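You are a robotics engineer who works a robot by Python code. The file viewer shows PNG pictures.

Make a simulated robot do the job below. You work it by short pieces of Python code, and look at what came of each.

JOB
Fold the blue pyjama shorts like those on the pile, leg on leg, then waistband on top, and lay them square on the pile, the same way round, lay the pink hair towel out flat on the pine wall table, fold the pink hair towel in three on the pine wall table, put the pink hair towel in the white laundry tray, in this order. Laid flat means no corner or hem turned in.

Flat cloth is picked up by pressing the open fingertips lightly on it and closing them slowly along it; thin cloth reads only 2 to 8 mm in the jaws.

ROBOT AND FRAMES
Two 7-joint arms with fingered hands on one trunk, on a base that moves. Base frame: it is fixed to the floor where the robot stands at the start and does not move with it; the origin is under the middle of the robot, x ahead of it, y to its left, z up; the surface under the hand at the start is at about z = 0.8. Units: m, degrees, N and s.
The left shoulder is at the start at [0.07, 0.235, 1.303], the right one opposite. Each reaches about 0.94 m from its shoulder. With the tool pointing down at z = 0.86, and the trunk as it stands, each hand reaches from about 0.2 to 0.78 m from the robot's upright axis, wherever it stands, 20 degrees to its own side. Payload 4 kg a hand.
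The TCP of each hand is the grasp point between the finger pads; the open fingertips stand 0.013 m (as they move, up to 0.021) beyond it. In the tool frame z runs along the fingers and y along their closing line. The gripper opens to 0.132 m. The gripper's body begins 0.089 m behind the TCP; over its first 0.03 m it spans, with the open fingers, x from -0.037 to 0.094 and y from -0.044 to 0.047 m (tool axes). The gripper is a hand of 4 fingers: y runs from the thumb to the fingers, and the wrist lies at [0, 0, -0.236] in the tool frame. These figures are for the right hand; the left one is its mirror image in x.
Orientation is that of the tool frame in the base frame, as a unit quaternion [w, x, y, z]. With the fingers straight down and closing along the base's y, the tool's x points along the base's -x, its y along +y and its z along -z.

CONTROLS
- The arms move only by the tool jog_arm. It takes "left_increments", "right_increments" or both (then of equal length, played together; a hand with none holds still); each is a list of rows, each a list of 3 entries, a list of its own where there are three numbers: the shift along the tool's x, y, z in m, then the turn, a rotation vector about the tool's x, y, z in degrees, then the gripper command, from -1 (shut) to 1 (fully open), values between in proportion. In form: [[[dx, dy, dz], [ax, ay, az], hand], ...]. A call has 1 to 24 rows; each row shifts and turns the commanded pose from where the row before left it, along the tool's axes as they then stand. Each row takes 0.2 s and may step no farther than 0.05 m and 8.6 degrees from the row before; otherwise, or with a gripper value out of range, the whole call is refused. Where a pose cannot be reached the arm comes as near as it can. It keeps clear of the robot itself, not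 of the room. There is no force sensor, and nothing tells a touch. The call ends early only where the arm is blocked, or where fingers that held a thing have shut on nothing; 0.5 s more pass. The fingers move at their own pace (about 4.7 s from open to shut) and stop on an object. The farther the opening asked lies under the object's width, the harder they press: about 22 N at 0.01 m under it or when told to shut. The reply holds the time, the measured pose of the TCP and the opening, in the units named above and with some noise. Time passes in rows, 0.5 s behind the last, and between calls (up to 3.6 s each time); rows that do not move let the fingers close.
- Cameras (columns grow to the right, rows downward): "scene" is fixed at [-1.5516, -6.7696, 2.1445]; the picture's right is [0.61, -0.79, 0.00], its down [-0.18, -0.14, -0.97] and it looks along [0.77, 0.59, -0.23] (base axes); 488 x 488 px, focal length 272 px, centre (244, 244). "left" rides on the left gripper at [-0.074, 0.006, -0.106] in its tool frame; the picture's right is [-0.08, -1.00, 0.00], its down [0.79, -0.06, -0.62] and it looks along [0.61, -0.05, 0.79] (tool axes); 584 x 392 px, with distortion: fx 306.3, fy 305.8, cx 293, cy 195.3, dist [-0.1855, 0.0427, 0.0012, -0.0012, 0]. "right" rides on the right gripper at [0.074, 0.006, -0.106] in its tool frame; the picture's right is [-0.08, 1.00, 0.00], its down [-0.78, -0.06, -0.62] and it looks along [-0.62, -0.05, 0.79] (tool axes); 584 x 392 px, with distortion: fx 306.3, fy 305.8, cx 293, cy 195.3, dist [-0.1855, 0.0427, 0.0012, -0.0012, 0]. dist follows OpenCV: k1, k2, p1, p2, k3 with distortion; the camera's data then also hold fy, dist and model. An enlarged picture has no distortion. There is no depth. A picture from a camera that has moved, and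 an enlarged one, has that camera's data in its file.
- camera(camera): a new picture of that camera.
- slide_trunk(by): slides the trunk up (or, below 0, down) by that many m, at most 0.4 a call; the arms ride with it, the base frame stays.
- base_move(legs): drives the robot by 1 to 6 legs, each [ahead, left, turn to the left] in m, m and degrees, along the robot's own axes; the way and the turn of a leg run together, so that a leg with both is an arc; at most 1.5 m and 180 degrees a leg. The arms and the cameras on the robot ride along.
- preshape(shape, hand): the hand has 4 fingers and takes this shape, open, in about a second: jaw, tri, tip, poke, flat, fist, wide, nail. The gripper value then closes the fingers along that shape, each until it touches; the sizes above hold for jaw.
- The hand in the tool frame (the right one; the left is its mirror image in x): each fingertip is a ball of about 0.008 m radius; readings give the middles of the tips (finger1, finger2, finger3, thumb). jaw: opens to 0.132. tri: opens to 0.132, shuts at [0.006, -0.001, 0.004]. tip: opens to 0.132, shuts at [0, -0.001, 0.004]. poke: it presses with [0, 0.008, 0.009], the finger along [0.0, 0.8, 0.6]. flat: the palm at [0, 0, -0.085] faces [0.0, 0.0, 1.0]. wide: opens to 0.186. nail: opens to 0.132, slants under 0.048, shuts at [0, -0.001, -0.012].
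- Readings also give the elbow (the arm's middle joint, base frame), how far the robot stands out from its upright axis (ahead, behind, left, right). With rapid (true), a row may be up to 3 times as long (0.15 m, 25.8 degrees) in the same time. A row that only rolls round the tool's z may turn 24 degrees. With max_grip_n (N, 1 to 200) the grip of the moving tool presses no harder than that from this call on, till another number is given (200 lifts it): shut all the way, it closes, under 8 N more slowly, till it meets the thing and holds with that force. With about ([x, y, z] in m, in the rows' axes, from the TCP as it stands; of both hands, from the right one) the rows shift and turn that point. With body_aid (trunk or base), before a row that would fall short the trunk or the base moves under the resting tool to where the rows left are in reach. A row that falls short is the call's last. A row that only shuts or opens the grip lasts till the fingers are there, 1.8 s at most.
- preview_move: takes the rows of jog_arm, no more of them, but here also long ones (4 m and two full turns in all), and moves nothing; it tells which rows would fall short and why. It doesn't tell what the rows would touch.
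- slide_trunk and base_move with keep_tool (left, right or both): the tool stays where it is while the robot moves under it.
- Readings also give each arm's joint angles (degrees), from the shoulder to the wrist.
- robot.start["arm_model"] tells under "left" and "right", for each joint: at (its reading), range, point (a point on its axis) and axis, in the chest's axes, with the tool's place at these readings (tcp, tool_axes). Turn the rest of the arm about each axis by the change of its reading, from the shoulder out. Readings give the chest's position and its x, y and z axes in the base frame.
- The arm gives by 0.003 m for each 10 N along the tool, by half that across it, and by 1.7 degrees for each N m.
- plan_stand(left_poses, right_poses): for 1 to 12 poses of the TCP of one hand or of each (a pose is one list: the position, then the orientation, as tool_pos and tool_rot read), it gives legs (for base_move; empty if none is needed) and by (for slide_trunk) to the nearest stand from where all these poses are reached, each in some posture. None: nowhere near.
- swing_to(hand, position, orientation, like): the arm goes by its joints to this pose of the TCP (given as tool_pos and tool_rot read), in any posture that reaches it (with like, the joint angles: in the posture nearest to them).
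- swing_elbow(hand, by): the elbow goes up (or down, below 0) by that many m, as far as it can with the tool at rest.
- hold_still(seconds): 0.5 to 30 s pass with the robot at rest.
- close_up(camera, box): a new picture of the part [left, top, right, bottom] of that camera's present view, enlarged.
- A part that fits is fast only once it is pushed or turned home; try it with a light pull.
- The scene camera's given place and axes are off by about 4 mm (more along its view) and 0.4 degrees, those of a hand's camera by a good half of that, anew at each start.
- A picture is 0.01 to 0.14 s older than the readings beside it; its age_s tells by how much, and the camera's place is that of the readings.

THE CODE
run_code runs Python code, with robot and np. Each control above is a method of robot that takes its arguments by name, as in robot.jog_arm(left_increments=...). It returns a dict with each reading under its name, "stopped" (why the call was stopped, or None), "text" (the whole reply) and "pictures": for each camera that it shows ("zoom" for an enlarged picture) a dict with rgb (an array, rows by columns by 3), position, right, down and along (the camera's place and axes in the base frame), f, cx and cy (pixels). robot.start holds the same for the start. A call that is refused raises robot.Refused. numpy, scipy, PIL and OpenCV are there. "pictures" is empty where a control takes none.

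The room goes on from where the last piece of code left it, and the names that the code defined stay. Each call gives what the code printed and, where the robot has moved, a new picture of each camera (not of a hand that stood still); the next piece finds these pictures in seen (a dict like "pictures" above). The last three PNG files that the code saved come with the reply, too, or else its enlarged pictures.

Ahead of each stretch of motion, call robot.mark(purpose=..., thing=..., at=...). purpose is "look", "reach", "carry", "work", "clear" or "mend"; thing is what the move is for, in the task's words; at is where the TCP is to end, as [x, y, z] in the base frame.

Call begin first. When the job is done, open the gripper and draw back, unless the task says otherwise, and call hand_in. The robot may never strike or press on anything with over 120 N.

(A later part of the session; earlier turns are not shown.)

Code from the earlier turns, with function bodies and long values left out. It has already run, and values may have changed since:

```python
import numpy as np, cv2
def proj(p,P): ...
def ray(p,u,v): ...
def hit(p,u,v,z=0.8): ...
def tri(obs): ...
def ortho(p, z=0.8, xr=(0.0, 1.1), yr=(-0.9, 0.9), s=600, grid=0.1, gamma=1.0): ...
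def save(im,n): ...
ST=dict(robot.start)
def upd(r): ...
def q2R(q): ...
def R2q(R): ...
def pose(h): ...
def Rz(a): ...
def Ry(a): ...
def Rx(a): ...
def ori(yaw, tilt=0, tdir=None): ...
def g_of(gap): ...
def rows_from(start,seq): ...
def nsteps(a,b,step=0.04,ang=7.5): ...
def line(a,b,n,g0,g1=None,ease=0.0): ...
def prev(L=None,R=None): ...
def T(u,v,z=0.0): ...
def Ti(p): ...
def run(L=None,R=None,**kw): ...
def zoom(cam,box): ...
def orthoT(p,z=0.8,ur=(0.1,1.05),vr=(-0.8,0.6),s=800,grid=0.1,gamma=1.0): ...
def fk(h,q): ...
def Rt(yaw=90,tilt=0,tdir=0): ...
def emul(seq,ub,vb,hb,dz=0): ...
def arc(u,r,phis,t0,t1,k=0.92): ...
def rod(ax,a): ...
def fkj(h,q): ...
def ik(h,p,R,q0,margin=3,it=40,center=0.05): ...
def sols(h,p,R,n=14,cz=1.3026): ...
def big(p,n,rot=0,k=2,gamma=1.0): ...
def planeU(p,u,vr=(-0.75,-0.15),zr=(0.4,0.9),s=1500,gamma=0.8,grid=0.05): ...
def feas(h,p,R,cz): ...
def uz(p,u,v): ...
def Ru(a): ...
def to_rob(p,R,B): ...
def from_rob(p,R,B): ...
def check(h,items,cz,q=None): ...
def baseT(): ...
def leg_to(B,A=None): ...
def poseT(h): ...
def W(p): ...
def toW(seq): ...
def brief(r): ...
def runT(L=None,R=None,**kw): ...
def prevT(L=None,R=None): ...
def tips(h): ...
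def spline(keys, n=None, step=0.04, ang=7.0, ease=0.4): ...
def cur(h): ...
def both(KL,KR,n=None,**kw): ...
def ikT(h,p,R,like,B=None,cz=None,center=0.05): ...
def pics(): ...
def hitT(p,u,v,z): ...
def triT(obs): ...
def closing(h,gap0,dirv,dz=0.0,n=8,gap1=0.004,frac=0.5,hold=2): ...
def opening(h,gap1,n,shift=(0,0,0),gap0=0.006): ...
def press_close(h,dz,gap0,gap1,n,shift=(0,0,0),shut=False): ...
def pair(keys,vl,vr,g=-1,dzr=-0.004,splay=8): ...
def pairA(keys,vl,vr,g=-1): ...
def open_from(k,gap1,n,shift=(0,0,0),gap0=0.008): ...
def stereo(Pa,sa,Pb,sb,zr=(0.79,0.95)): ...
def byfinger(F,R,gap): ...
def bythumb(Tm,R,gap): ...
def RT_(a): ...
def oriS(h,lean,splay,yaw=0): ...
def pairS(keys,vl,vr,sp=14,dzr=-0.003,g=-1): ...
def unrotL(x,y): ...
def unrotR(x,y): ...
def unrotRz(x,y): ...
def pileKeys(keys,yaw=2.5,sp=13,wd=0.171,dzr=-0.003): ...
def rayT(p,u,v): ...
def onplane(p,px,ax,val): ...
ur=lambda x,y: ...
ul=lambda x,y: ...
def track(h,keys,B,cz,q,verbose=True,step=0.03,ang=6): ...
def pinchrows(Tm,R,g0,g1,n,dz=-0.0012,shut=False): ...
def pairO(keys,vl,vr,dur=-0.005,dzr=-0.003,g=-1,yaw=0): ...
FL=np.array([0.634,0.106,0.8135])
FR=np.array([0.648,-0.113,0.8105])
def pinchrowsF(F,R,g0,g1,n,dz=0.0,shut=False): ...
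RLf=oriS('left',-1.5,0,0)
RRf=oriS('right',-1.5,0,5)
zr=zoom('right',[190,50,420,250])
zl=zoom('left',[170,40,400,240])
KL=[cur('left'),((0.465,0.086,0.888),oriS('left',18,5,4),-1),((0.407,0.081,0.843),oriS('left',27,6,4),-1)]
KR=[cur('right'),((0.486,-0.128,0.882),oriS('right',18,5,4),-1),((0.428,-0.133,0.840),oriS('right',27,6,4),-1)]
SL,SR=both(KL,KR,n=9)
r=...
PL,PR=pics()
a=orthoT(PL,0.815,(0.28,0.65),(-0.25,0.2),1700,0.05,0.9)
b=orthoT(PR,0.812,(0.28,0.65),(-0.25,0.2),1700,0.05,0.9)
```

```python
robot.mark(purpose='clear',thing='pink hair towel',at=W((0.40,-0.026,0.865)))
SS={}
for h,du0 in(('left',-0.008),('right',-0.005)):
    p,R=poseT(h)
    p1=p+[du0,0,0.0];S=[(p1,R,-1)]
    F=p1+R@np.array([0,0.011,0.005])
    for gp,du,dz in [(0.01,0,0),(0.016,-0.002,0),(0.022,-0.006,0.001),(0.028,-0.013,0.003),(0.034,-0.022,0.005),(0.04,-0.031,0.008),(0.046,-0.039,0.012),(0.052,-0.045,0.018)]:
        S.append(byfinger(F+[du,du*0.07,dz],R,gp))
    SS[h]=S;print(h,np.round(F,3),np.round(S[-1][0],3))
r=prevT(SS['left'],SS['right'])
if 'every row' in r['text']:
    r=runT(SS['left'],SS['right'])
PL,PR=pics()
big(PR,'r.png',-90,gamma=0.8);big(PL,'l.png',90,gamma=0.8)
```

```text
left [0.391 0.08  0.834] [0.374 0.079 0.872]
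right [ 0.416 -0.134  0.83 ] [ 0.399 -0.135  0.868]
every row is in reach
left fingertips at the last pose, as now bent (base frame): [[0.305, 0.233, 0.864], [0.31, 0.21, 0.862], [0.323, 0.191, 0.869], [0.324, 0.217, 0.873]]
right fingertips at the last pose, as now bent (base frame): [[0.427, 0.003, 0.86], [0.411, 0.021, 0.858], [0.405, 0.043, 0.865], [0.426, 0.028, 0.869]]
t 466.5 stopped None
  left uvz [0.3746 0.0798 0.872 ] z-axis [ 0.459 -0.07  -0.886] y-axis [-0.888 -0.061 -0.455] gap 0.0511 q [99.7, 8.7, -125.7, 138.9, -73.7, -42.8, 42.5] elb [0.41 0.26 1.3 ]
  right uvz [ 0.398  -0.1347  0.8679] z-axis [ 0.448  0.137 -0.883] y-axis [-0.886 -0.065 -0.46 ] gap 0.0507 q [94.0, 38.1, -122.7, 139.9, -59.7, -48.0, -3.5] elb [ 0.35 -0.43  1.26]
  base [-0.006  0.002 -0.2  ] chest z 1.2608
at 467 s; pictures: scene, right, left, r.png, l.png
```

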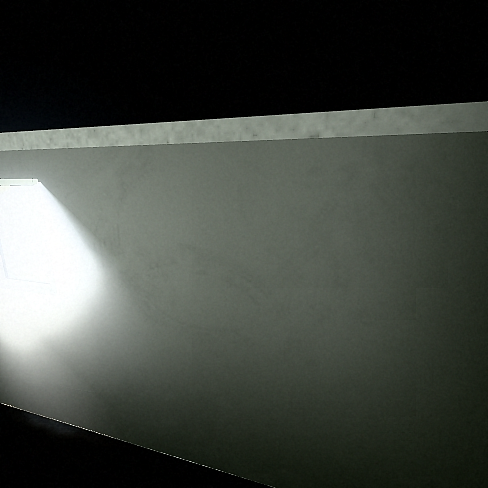

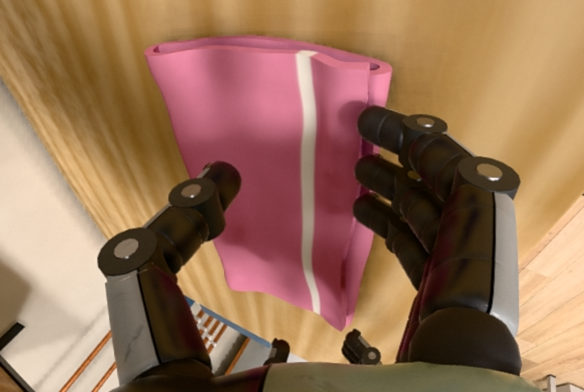

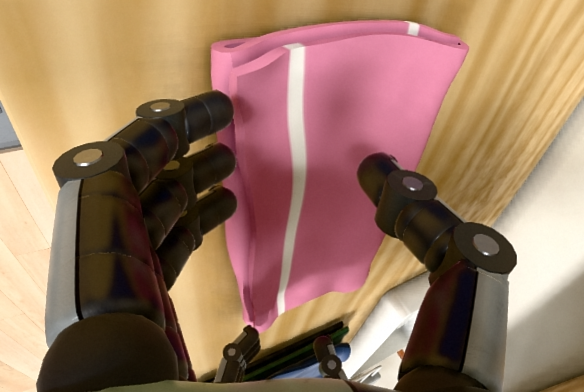

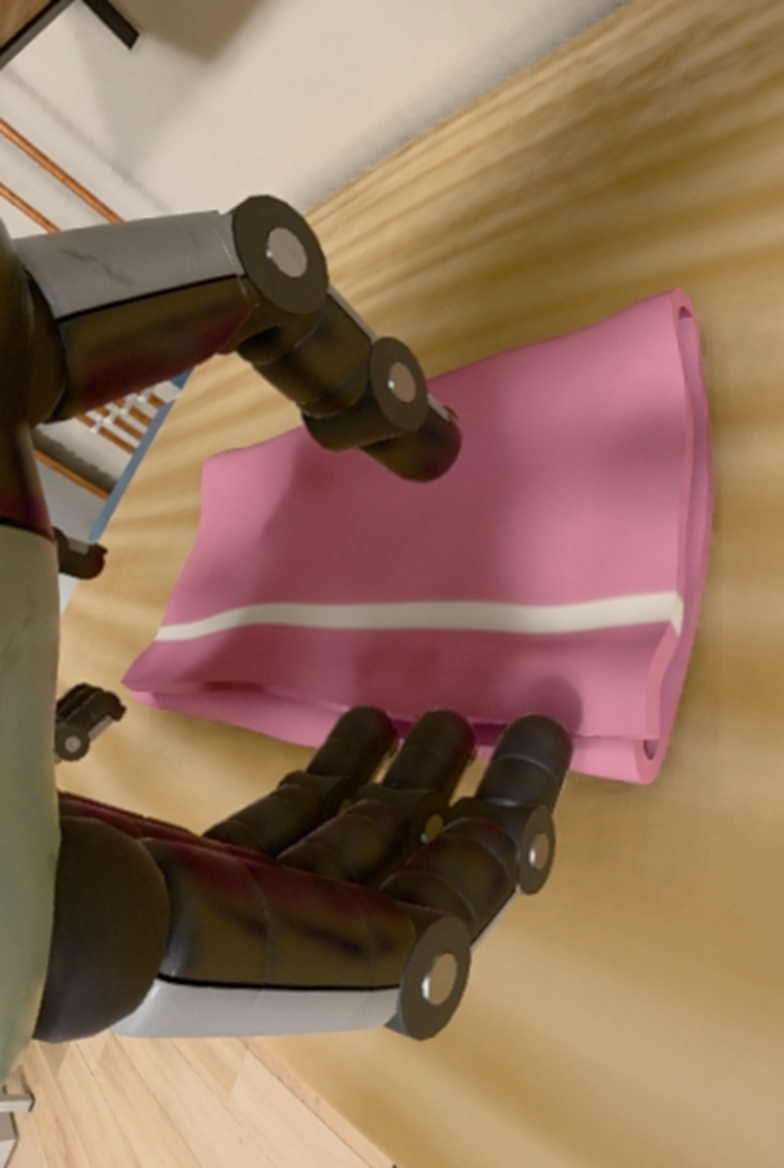

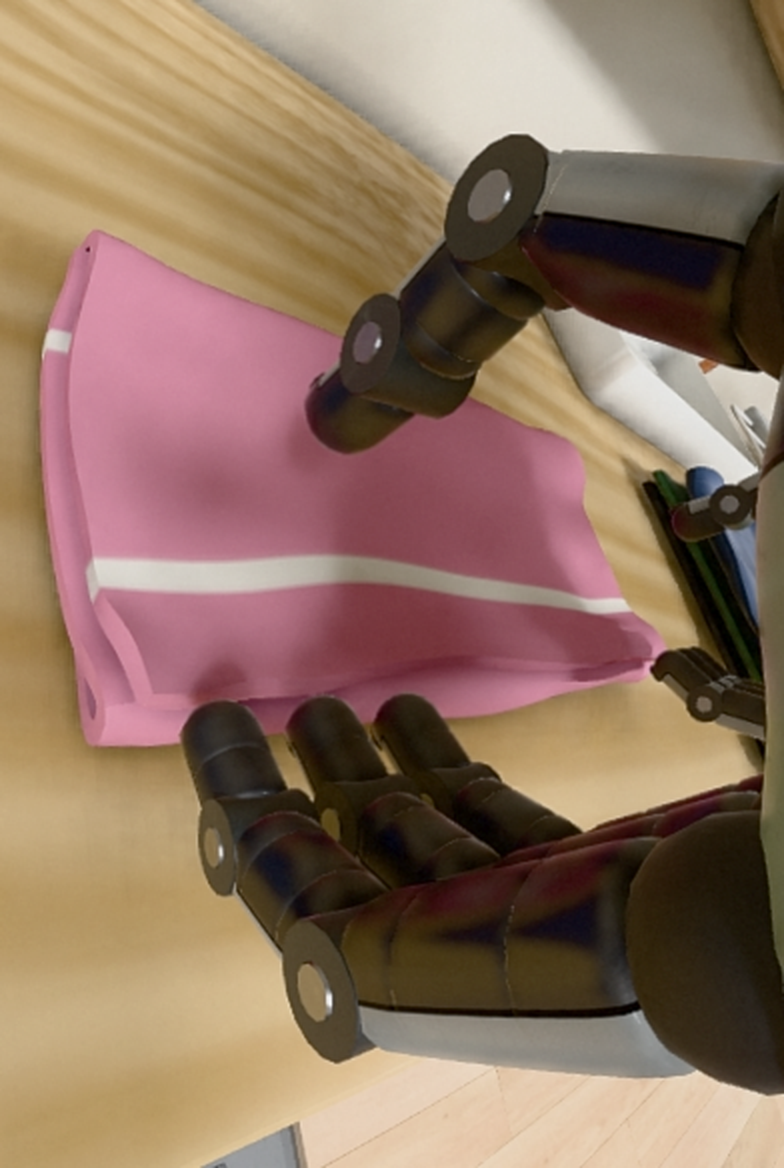

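```python
robot.mark(purpose='reach',thing='pink hair towel (folded)',at=W((0.50,-0.015,0.94)))
g=g_of(0.065)
KL=[cur('left'),((0.41,0.088,0.915),oriS('left',16,4,3),g_of(0.058)),((0.495,0.10,0.94),oriS('left',-4,0,1),g)]
KR=[cur('right'),((0.425,-0.132,0.913),oriS('right',16,4,3),g_of(0.058)),((0.50,-0.128,0.94),oriS('right',-4,0,1),g)]
SL,SR=both(KL,KR,n=7)
r=prevT(SL,SR)
if 'every row' in r['text']:
    r=runT(SL,SR)
PL,PR=pics()
big(PL,'l.png',90,gamma=0.8)
a=orthoT(PL,0.82,(0.28,0.65),(-0.25,0.2),1700,0.05,0.9);b=orthoT(PR,0.817,(0.28,0.65),(-0.25,0.2),1700,0.05,0.9)
save(np.hstack([a,b]),'o.png')
zr=zoom('right',[230,20,500,140]);big(zr,'z.png',0,gamma=0.8)
```

```text
every row is in reach
left fingertips at the last pose, as now bent (base frame): [[0.38, 0.285, 0.937], [0.389, 0.264, 0.937], [0.398, 0.243, 0.937], [0.453, 0.291, 0.933]]
right fingertips at the last pose, as now bent (base frame): [[0.49, 0.034, 0.937], [0.481, 0.056, 0.937], [0.472, 0.077, 0.937], [0.544, 0.082, 0.934]]
t 469.1 stopped None
  left uvz [0.4947 0.0995 0.9395] z-axis [-0.071 -0.006 -0.997] y-axis [-0.997 -0.019  0.072] gap 0.0638 q [108.3, 22.1, -116.8, 102.3, -67.7, 16.3, -10.2] elb [0.39 0.34 1.35]
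  right uvz [ 0.5013 -0.1279  0.9392] z-axis [-0.07   0.003 -0.998] y-axis [-0.997 -0.024  0.07 ] gap 0.0636 q [105.7, 26.4, -113.6, 101.6, -72.2, 14.1, -17.6] elb [ 0.38 -0.36  1.34]
  base [-0.006  0.002 -0.2  ] chest z 1.262
at 469 s; pictures: scene, right, left, l.png, o.png, z.png
```

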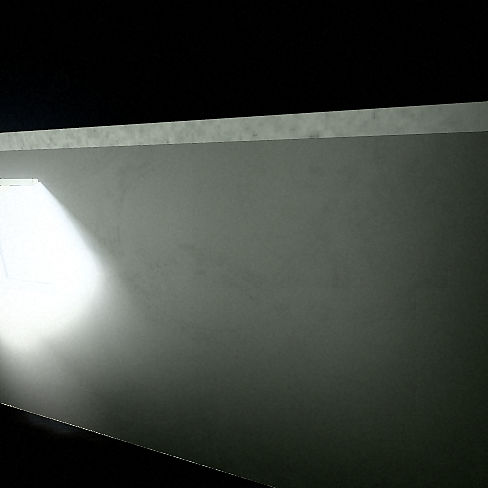

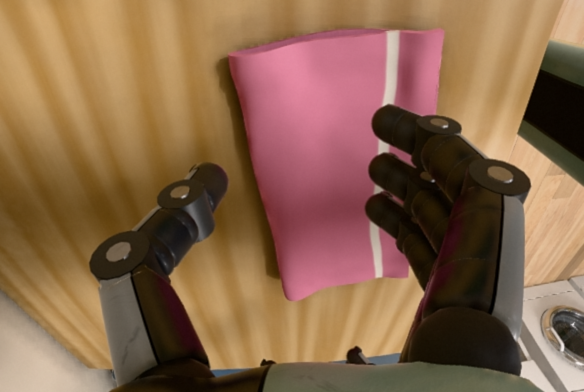

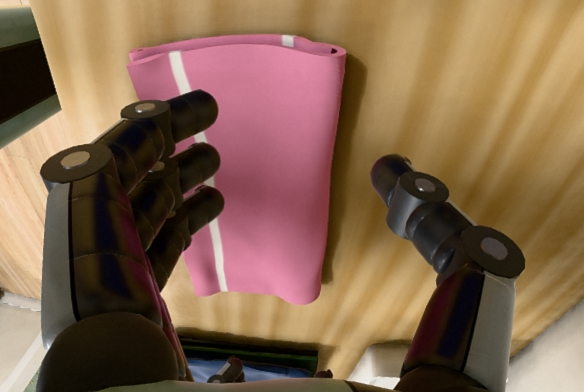

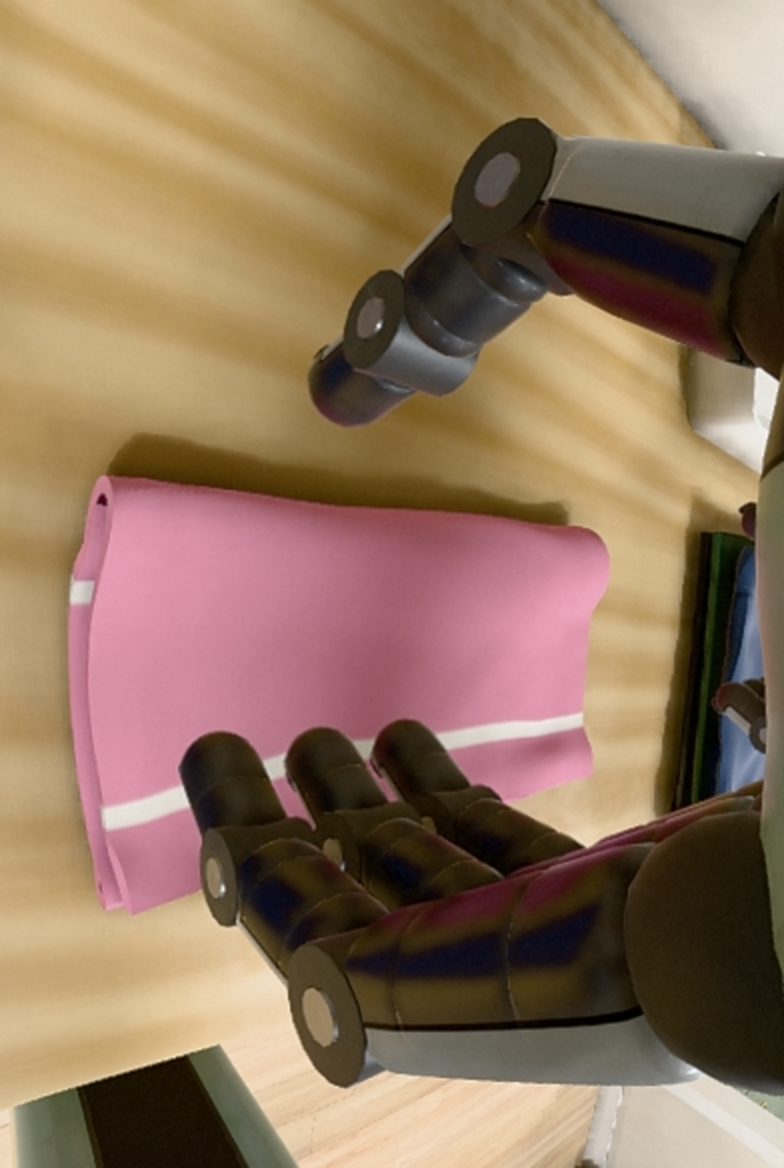

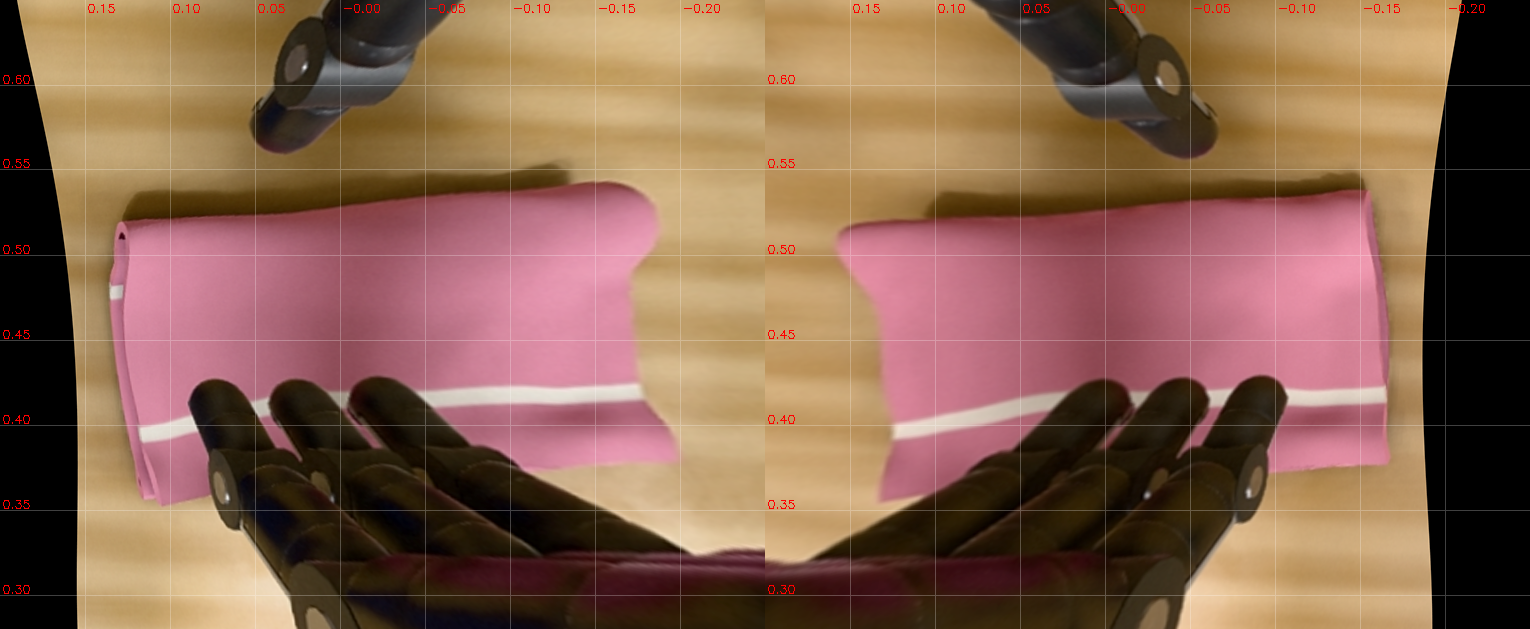

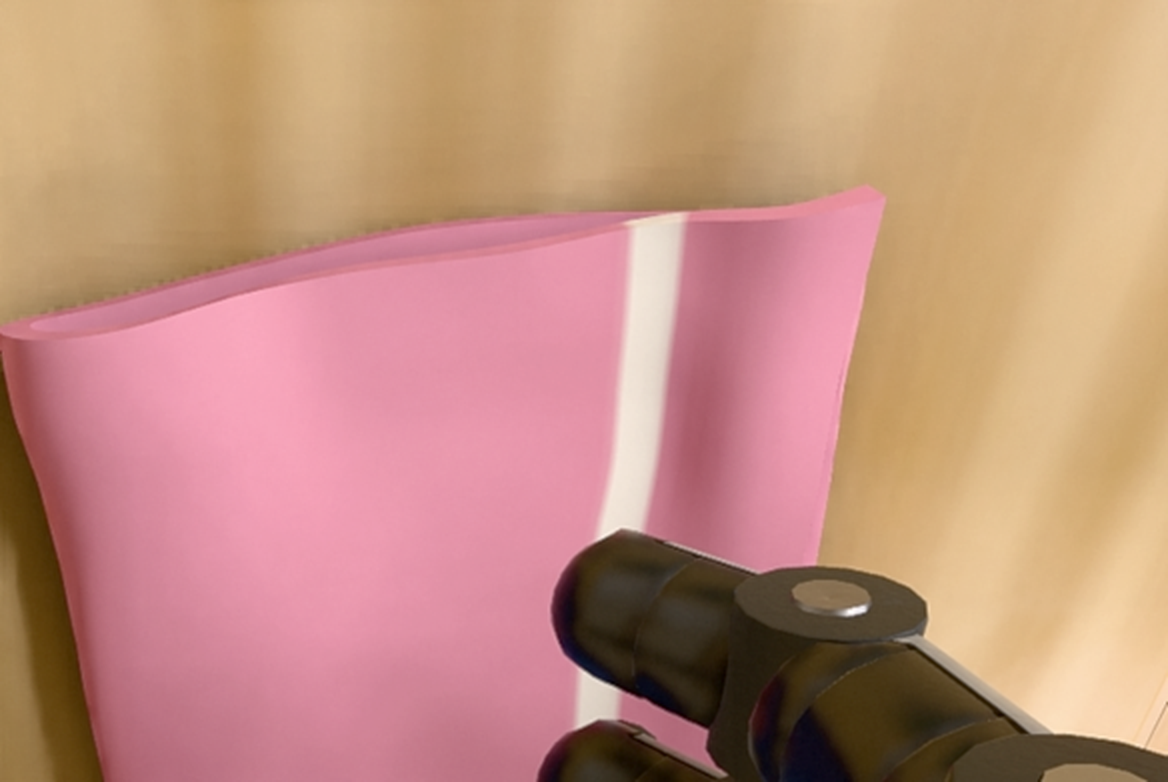

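```python
robot.mark(purpose='reach',thing='pink hair towel (folded)',at=W((0.505,-0.011,0.824)))
FL=np.array([0.467,0.086,0.8255]);FR=np.array([0.482,-0.111,0.8222])
def tilt(h,lean): return oriS(h,lean,0,3)
kl=byfinger(FL,tilt('left',-11),0.056);kr=byfinger(FR,tilt('right',-11),0.056)
print(kl[0],kr[0],'thumb',kl[0]+kl[1]@[0,-0.038,0.004])
KL=[cur('left'),(kl[0]+[0,0.003,0.05],tilt('left',-9),g_of(0.058)),(kl[0]+[0,0,0.012],kl[1],kl[2])]
KR=[cur('right'),(kr[0]+[0,-0.003,0.05],tilt('right',-9),g_of(0.058)),(kr[0]+[0,0,0.012],kr[1],kr[2])]
SL,SR=both(KL,KR,n=6)
SL+=line(SL[-1],kl,3,kl[2]);SR+=line(SR[-1],kr,3,kr[2])
def closeRows(h,F,gaps,leans): return [byfinger(F,tilt(h,l),g) for g,l in zip(gaps,leans)]
gaps=np.linspace(0.056,0.026,8)[1:];leans=np.linspace(-11,-18,8)[1:]
CL=closeRows('left',FL,gaps,leans);CR=closeRows('right',FR,gaps,leans)
print([np.round((k[0]+k[1]@[0,-g/2-0.01,0.004])[[0,2]],4) for k,g in zip(CL,gaps)])
r=prevT(SL+CL,SR+CR)
if 'every row' in r['text']:
    r=runT(SL,SR)
    print(tips('left'),tips('right'))
zr=zoom('right',[190,50,420,250]);zl=zoom('left',[170,40,400,240])
big(zr,'z.png',-90,gamma=0.7);big(zl,'z2.png',90,gamma=0.7)
```

```text
[0.50324289 0.08789941 0.82353901] [ 0.51824289 -0.10910059  0.82023901] thumb [0.53973141 0.08981169 0.81236176]
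[array([0.5353, 0.812 ]), array([0.5309, 0.8118]), array([0.5265, 0.8117]), array([0.5221, 0.8118]), array([0.5177, 0.812 ]), array([0.5134, 0.8123]), array([0.5091, 0.8129])]
every row is in reach
left fingertips at the last pose, as now bent (base frame): [[0.374, 0.268, 0.831], [0.384, 0.247, 0.831], [0.393, 0.227, 0.831], [0.455, 0.28, 0.807]]
right fingertips at the last pose, as now bent (base frame): [[0.481, 0.049, 0.829], [0.472, 0.069, 0.829], [0.462, 0.09, 0.829], [0.542, 0.102, 0.805]]
t 471.3 stopped None
  left uvz [0.5036 0.0885 0.8251] z-axis [-0.19  -0.008 -0.982] y-axis [-0.981 -0.049  0.19 ] gap 0.0557 q [95.0, 14.2, -122.7, 84.6, -62.2, 18.0, -16.5] elb [0.41 0.29 1.28]
  right uvz [ 0.5185 -0.1101  0.8206] z-axis [-0.191 -0.014 -0.982] y-axis [-0.98  -0.048  0.191] gap 0.056 q [92.8, 15.1, -120.6, 80.1, -66.2, 17.1, -28.0] elb [ 0.41 -0.3   1.26]
  base [-0.006  0.003 -0.2  ] chest z 1.2621
[[0.4649 0.1096 0.8272]
 [0.4678 0.0867 0.8275]
 [0.4676 0.0635 0.8268]
 [0.5394 0.0904 0.8144]] [[ 0.483  -0.135   0.8229]
 [ 0.4818 -0.1116  0.8223]
 [ 0.4807 -0.0891  0.8219]
 [ 0.5537 -0.1081  0.8094]]
at 471 s; pictures: scene, right, left, z.png, z2.png
```

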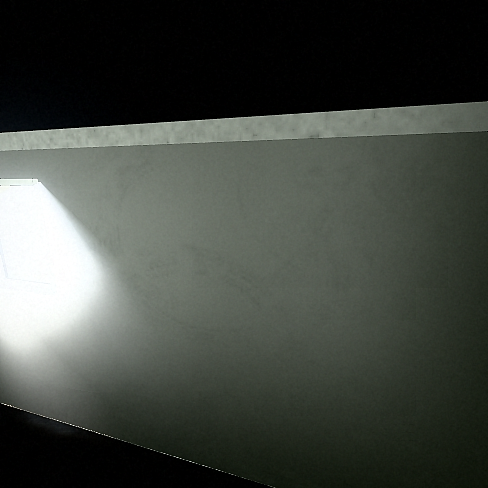

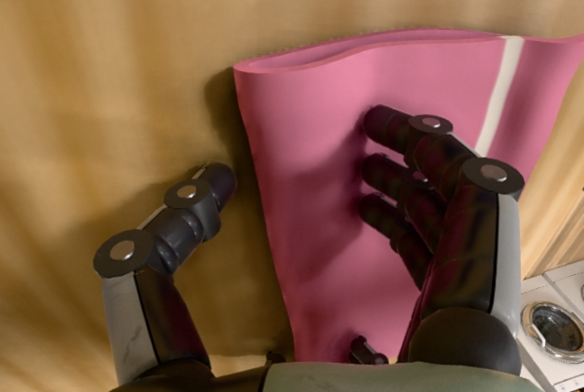

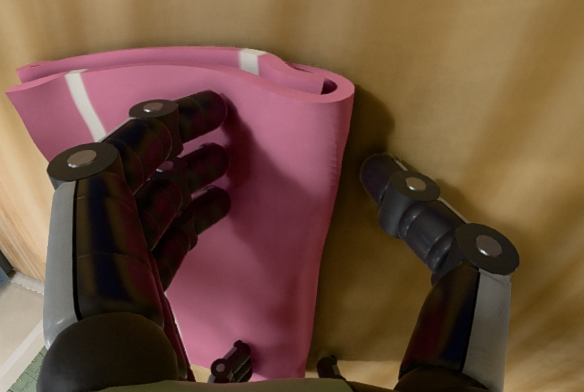

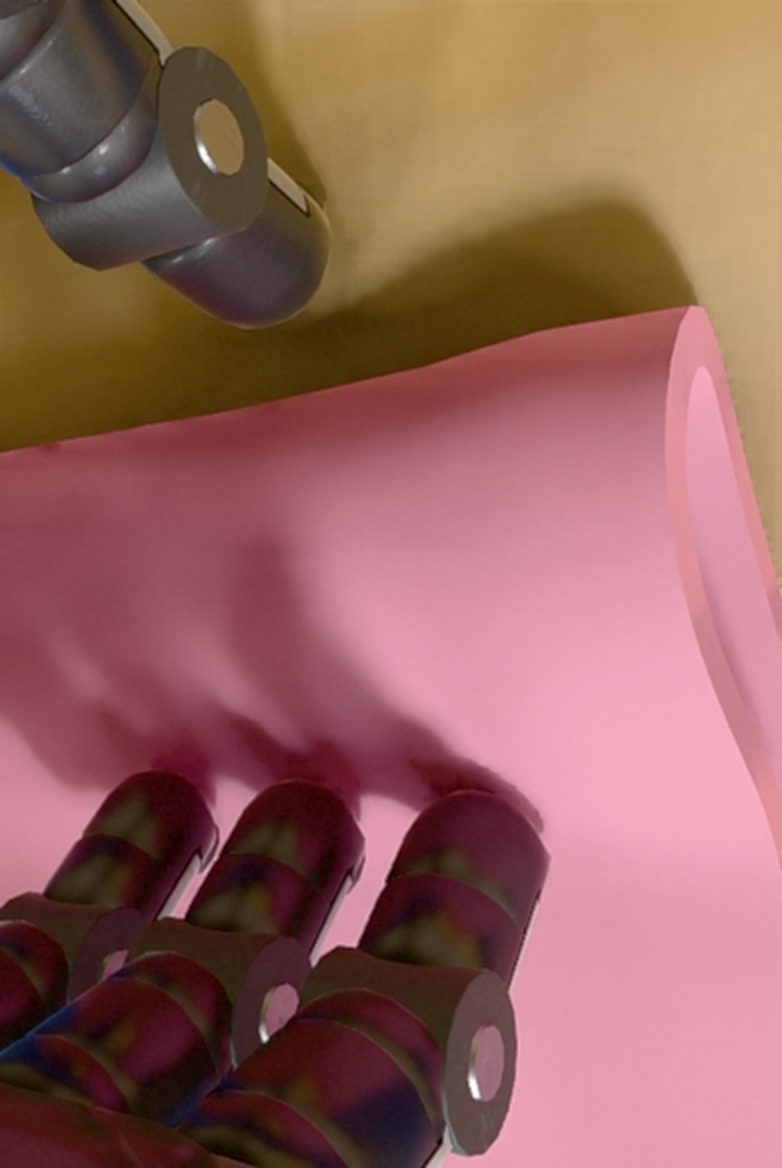

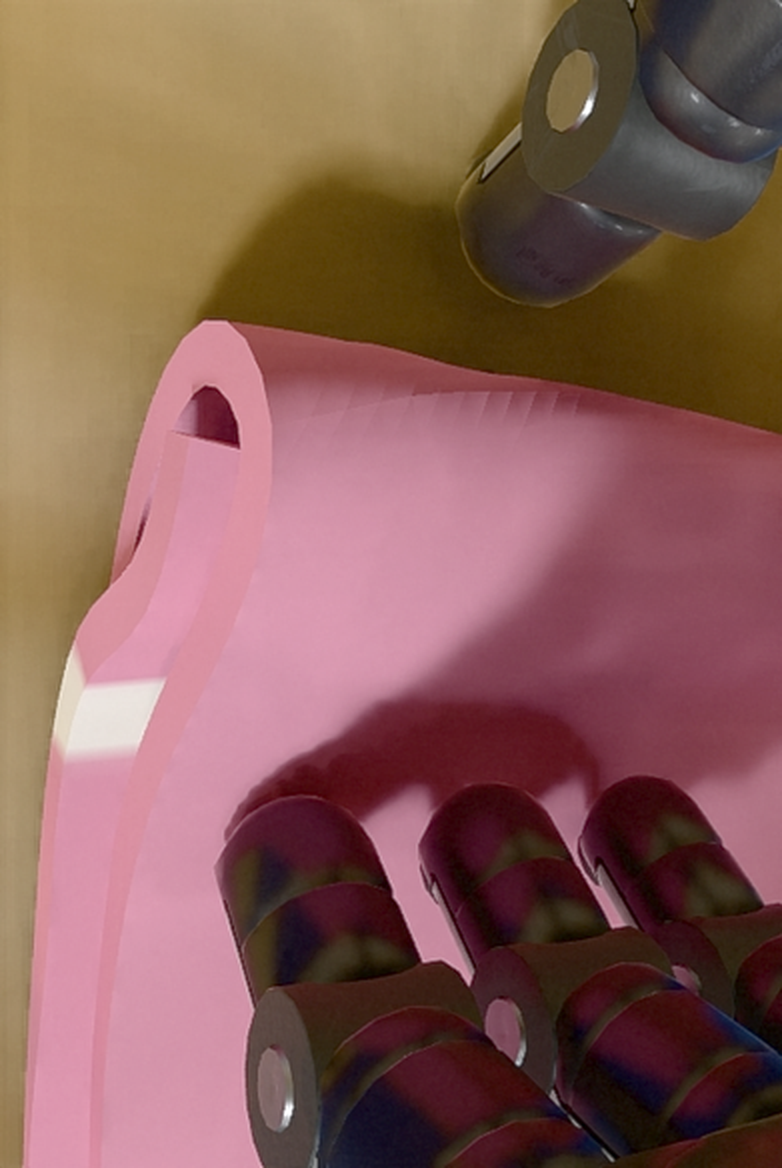

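```python
CL2=CL+closeRows('left',FL+[0,0,0.001],[0.021,0.016,0.012],[-18,-17,-16]);CR2=CR+closeRows('right',FR+[0,0,0.001],[0.021,0.016,0.012],[-18,-17,-16])
for C in(CL2,CR2): C+= [(C[-1][0]+[0,0,0.001],C[-1][1],-1.0)]*2
r=prevT(CL2,CR2)
if 'every row' in r['text']:
    r=runT(CL2,CR2,max_grip_n=12)
    print(tips('left'),tips('right'))
zr=zoom('right',[190,50,420,250]);zl=zoom('left',[170,40,400,240])
big(zr,'z.png',-90,gamma=0.7);big(zl,'z2.png',90,gamma=0.7)
```

```text
every row is in reach
left fingertips at the last pose, as now bent (base frame): [[0.37, 0.266, 0.832], [0.381, 0.245, 0.832], [0.39, 0.224, 0.832], [0.445, 0.275, 0.813]]
right fingertips at the last pose, as now bent (base frame): [[0.478, 0.048, 0.831], [0.468, 0.069, 0.831], [0.459, 0.09, 0.831], [0.532, 0.099, 0.812]]
t 474.9 stopped None
  left uvz [0.481  0.087  0.8274] z-axis [-0.276 -0.012 -0.961] y-axis [-0.96  -0.051  0.276] gap 0.0135 q [94.4, 14.2, -122.0, 84.5, -64.2, 22.2, -17.0] elb [0.41 0.29 1.27]
  right uvz [ 0.4956 -0.1096  0.8253] z-axis [-0.276 -0.014 -0.961] y-axis [-0.96  -0.046  0.277] gap 0.0082 q [92.5, 14.7, -120.1, 79.9, -69.0, 21.4, -28.5] elb [ 0.41 -0.3   1.26]
  base [-0.006  0.002 -0.2  ] chest z 1.262
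[[0.4664 0.1093 0.8262]
 [0.4665 0.0858 0.8263]
 [0.4712 0.0634 0.8269]
 [0.4898 0.0872 0.8232]] [[ 0.4862 -0.1335  0.8235]
 [ 0.479  -0.1102  0.8234]
 [ 0.4833 -0.0873  0.8237]
 [ 0.504  -0.1094  0.8207]]
at 475 s; pictures: scene, right, left, z.png, z2.png
```

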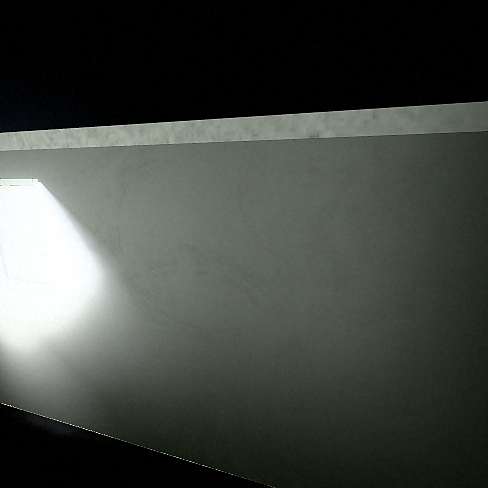

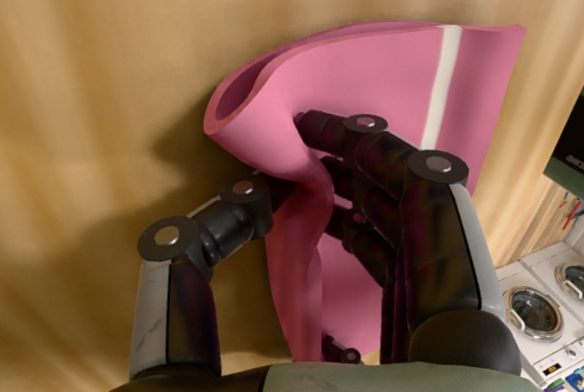

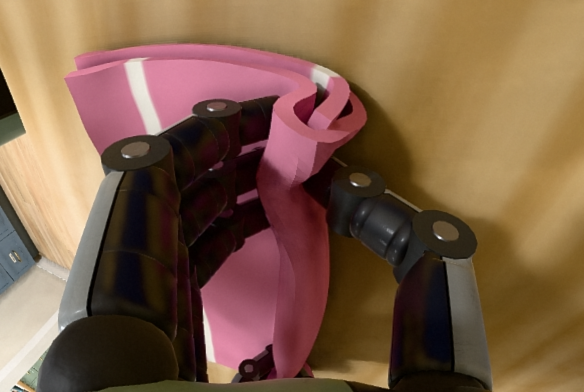

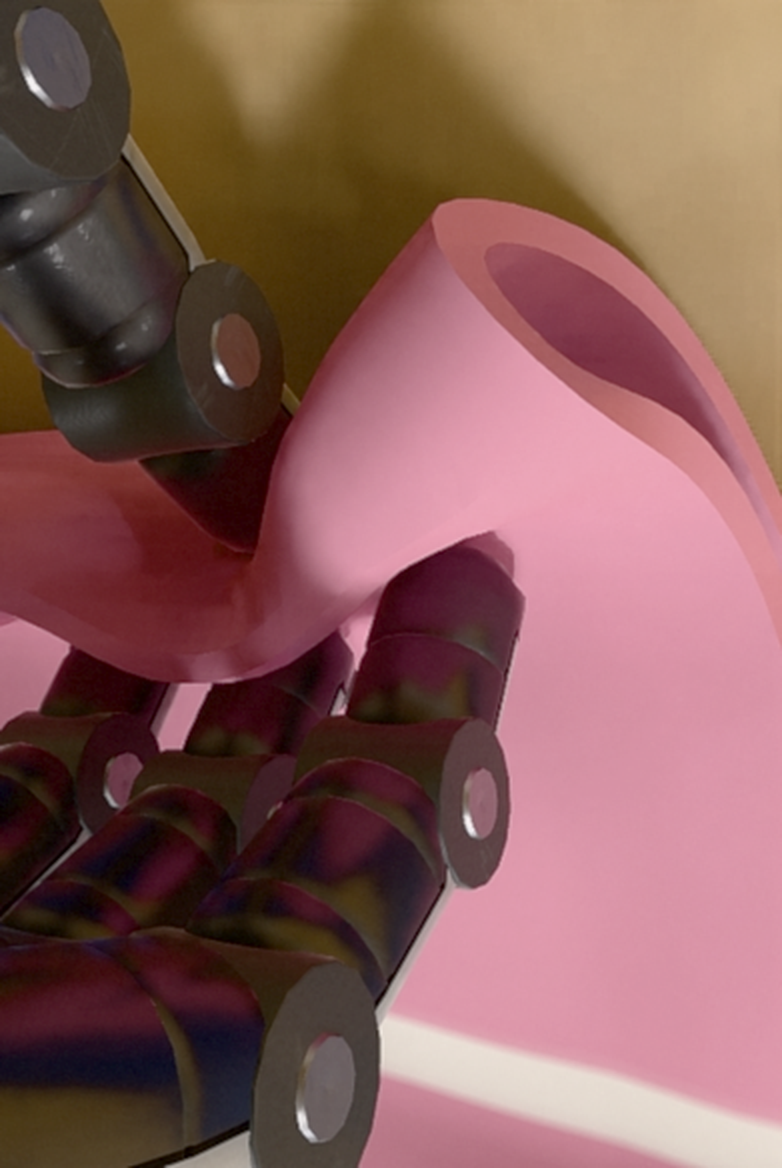

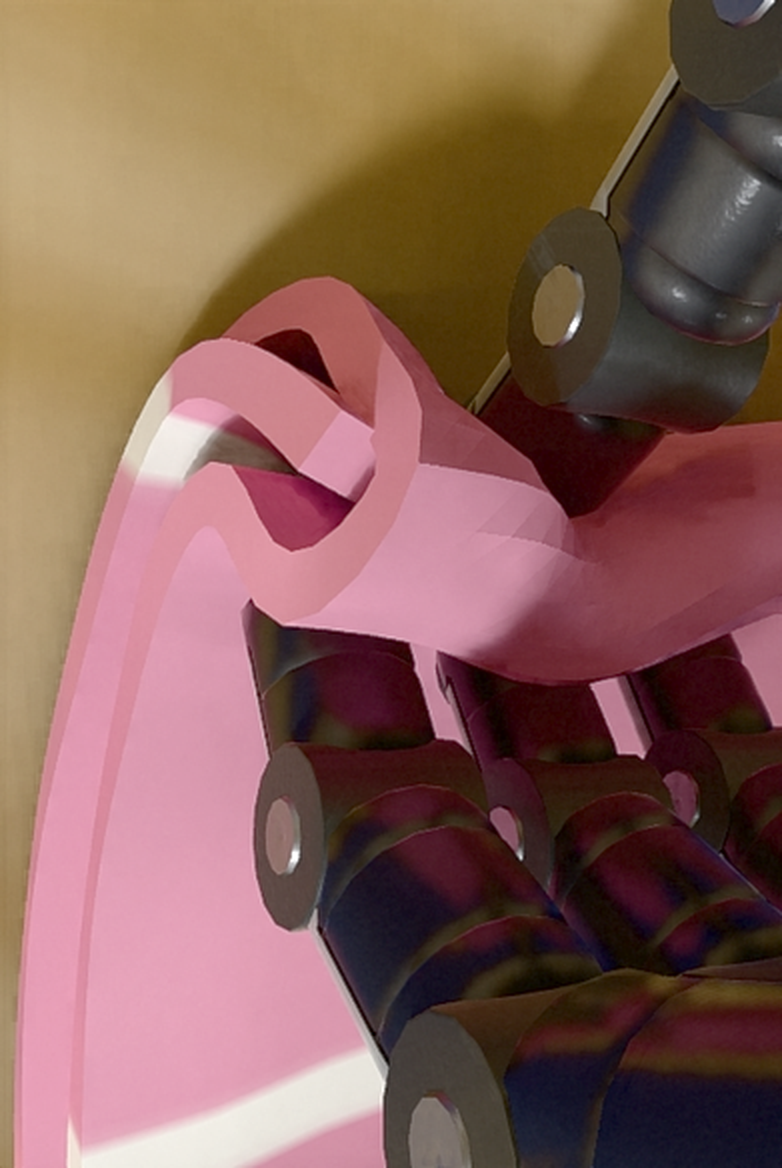

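```python
robot.mark(purpose='carry',thing='pink hair towel (folded)',at=W((0.50,-0.495,1.06)))
KL=[cur('left'),((0.478,0.087,0.85),oriS('left',-13,1,3),-1),((0.47,0.087,0.94),oriS('left',-2,6,1),-1),((0.50,0.087,1.065),oriS('left',12,11,0),-1)]
KR=[cur('right'),((0.491,-0.1096,0.848),oriS('right',-13,1,3),-1),((0.476,-0.11,0.937),oriS('right',-2,6,1),-1),((0.50,-0.111,1.062),oriS('right',12,11,0),-1)]
SL,SR=both(KL,KR,n=11)
r=prevT(SL,SR)
if 'every row' in r['text']:
    r=runT(SL,SR)
PL,PR=pics()
big(PR,'r.png',-90,gamma=0.8);big(PL,'l.png',90,gamma=0.8)
```

```text
every row is in reach
left fingertips at the last pose, as now bent (base frame): [[0.414, 0.284, 1.054], [0.42, 0.262, 1.057], [0.43, 0.242, 1.063], [0.44, 0.271, 1.066]]
right fingertips at the last pose, as now bent (base frame): [[0.507, 0.061, 1.052], [0.493, 0.08, 1.053], [0.488, 0.102, 1.06], [0.514, 0.088, 1.062]]
t 477.6 stopped None
  left uvz [0.5003 0.0862 1.0643] z-axis [ 0.204 -0.19  -0.96 ] y-axis [-0.978 -0.002 -0.207] gap 0.012 q [120.0, 35.1, -107.3, 119.1, -65.9, 10.5, -5.0] elb [0.33 0.41 1.41]
  right uvz [ 0.5003 -0.112   1.0619] z-axis [ 0.197  0.195 -0.961] y-axis [-0.979 -0.006 -0.202] gap 0.0072 q [115.6, 40.1, -102.5, 119.5, -70.6, 9.6, -10.0] elb [ 0.33 -0.44  1.38]
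  base [-0.006  0.003 -0.2  ] chest z 1.2618
at 478 s; pictures: scene, right, left, r.png, l.png
```

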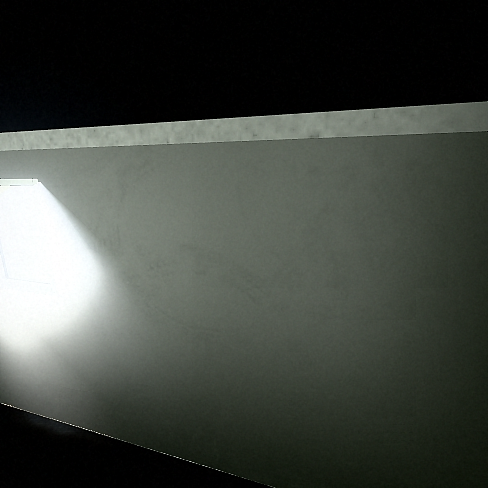

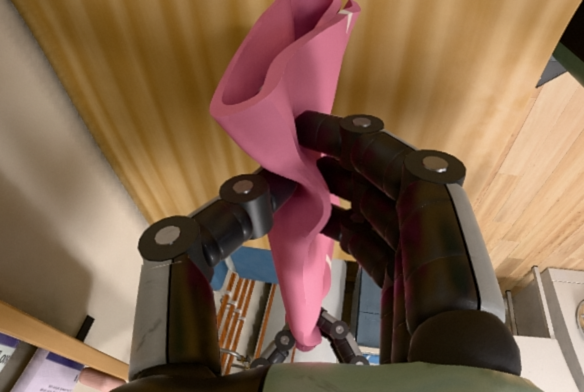

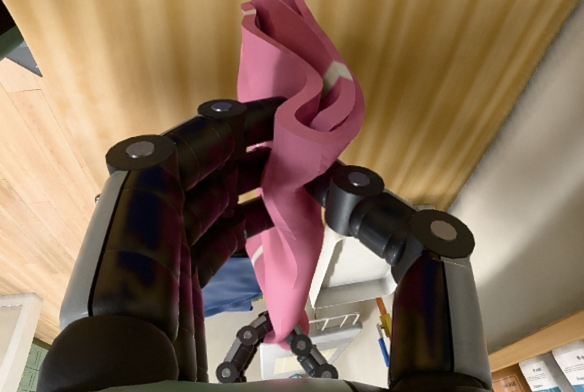

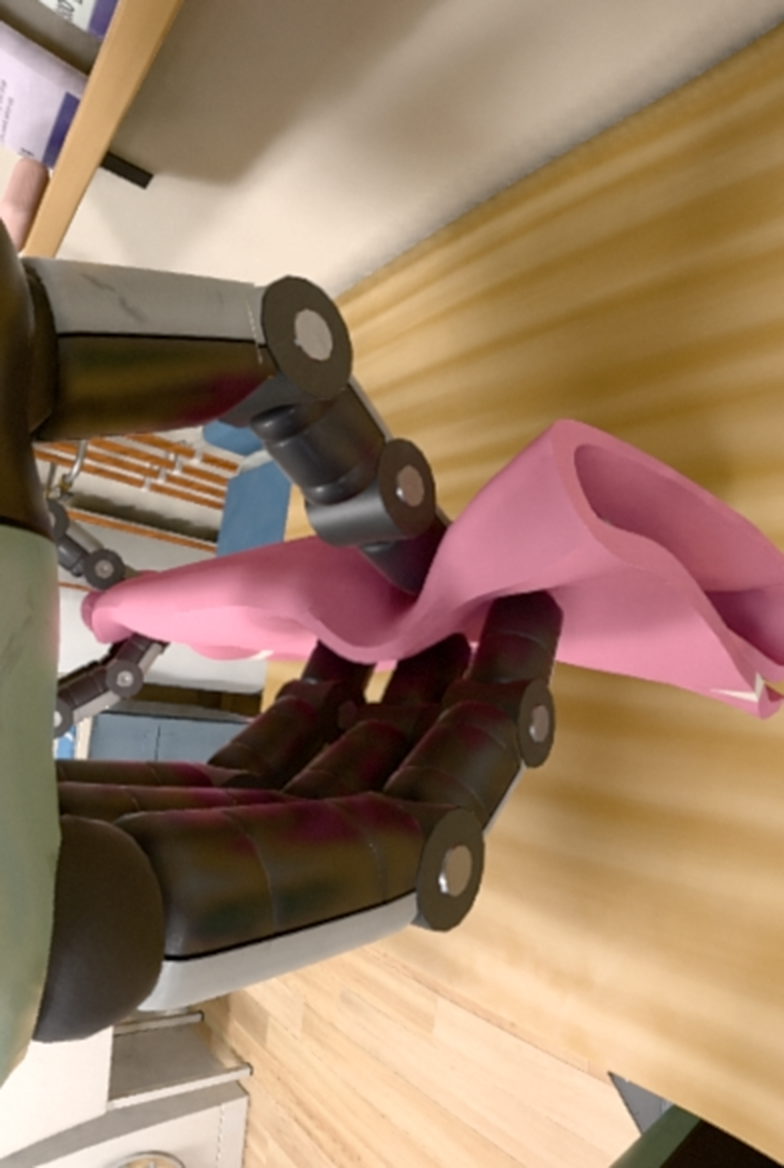

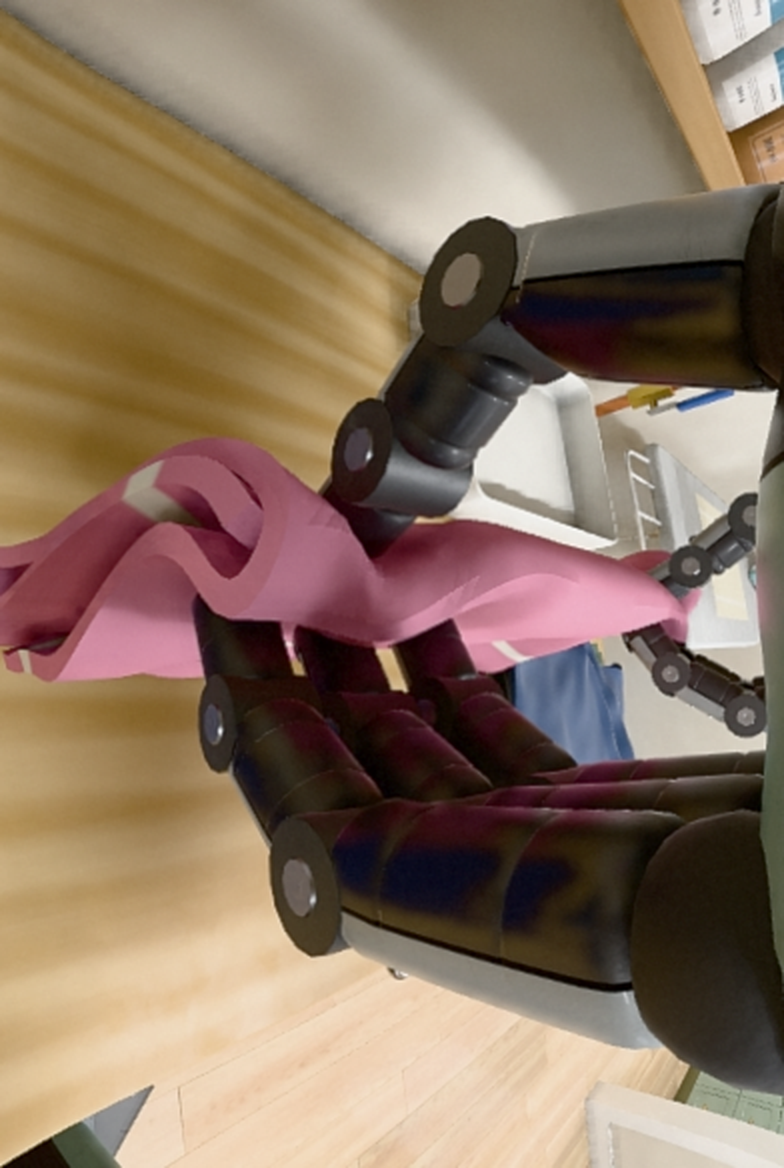

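```python
r=upd(robot.base_move(legs=[leg_to((-0.003,-0.485,0))]))
print(r['stopped'],baseT(),poseT('left')[0],poseT('right')[0],ST['left_finger_gap'],ST['right_finger_gap'])
PL,PR=pics()
big(PR,'r.png',-90,gamma=0.9);big(PL,'l.png',90,gamma=0.9)
a=orthoT(PL,0.885,(0.5,1.0),(-0.8,-0.2),1300,0.05,1.3);b=orthoT(PR,0.885,(0.5,1.0),(-0.8,-0.2),1300,0.05,1.3)
save(np.hstack([a,b]),'o.png')
```

```text
None [ 0.00182376 -0.48640104 -0.5       ] [ 0.50278802 -0.40288418  1.0646    ] [ 0.50304611 -0.60165456  1.062     ] 0.0086 0.0072
at 484 s; pictures: scene, right, left, r.png, l.png, o.png
```

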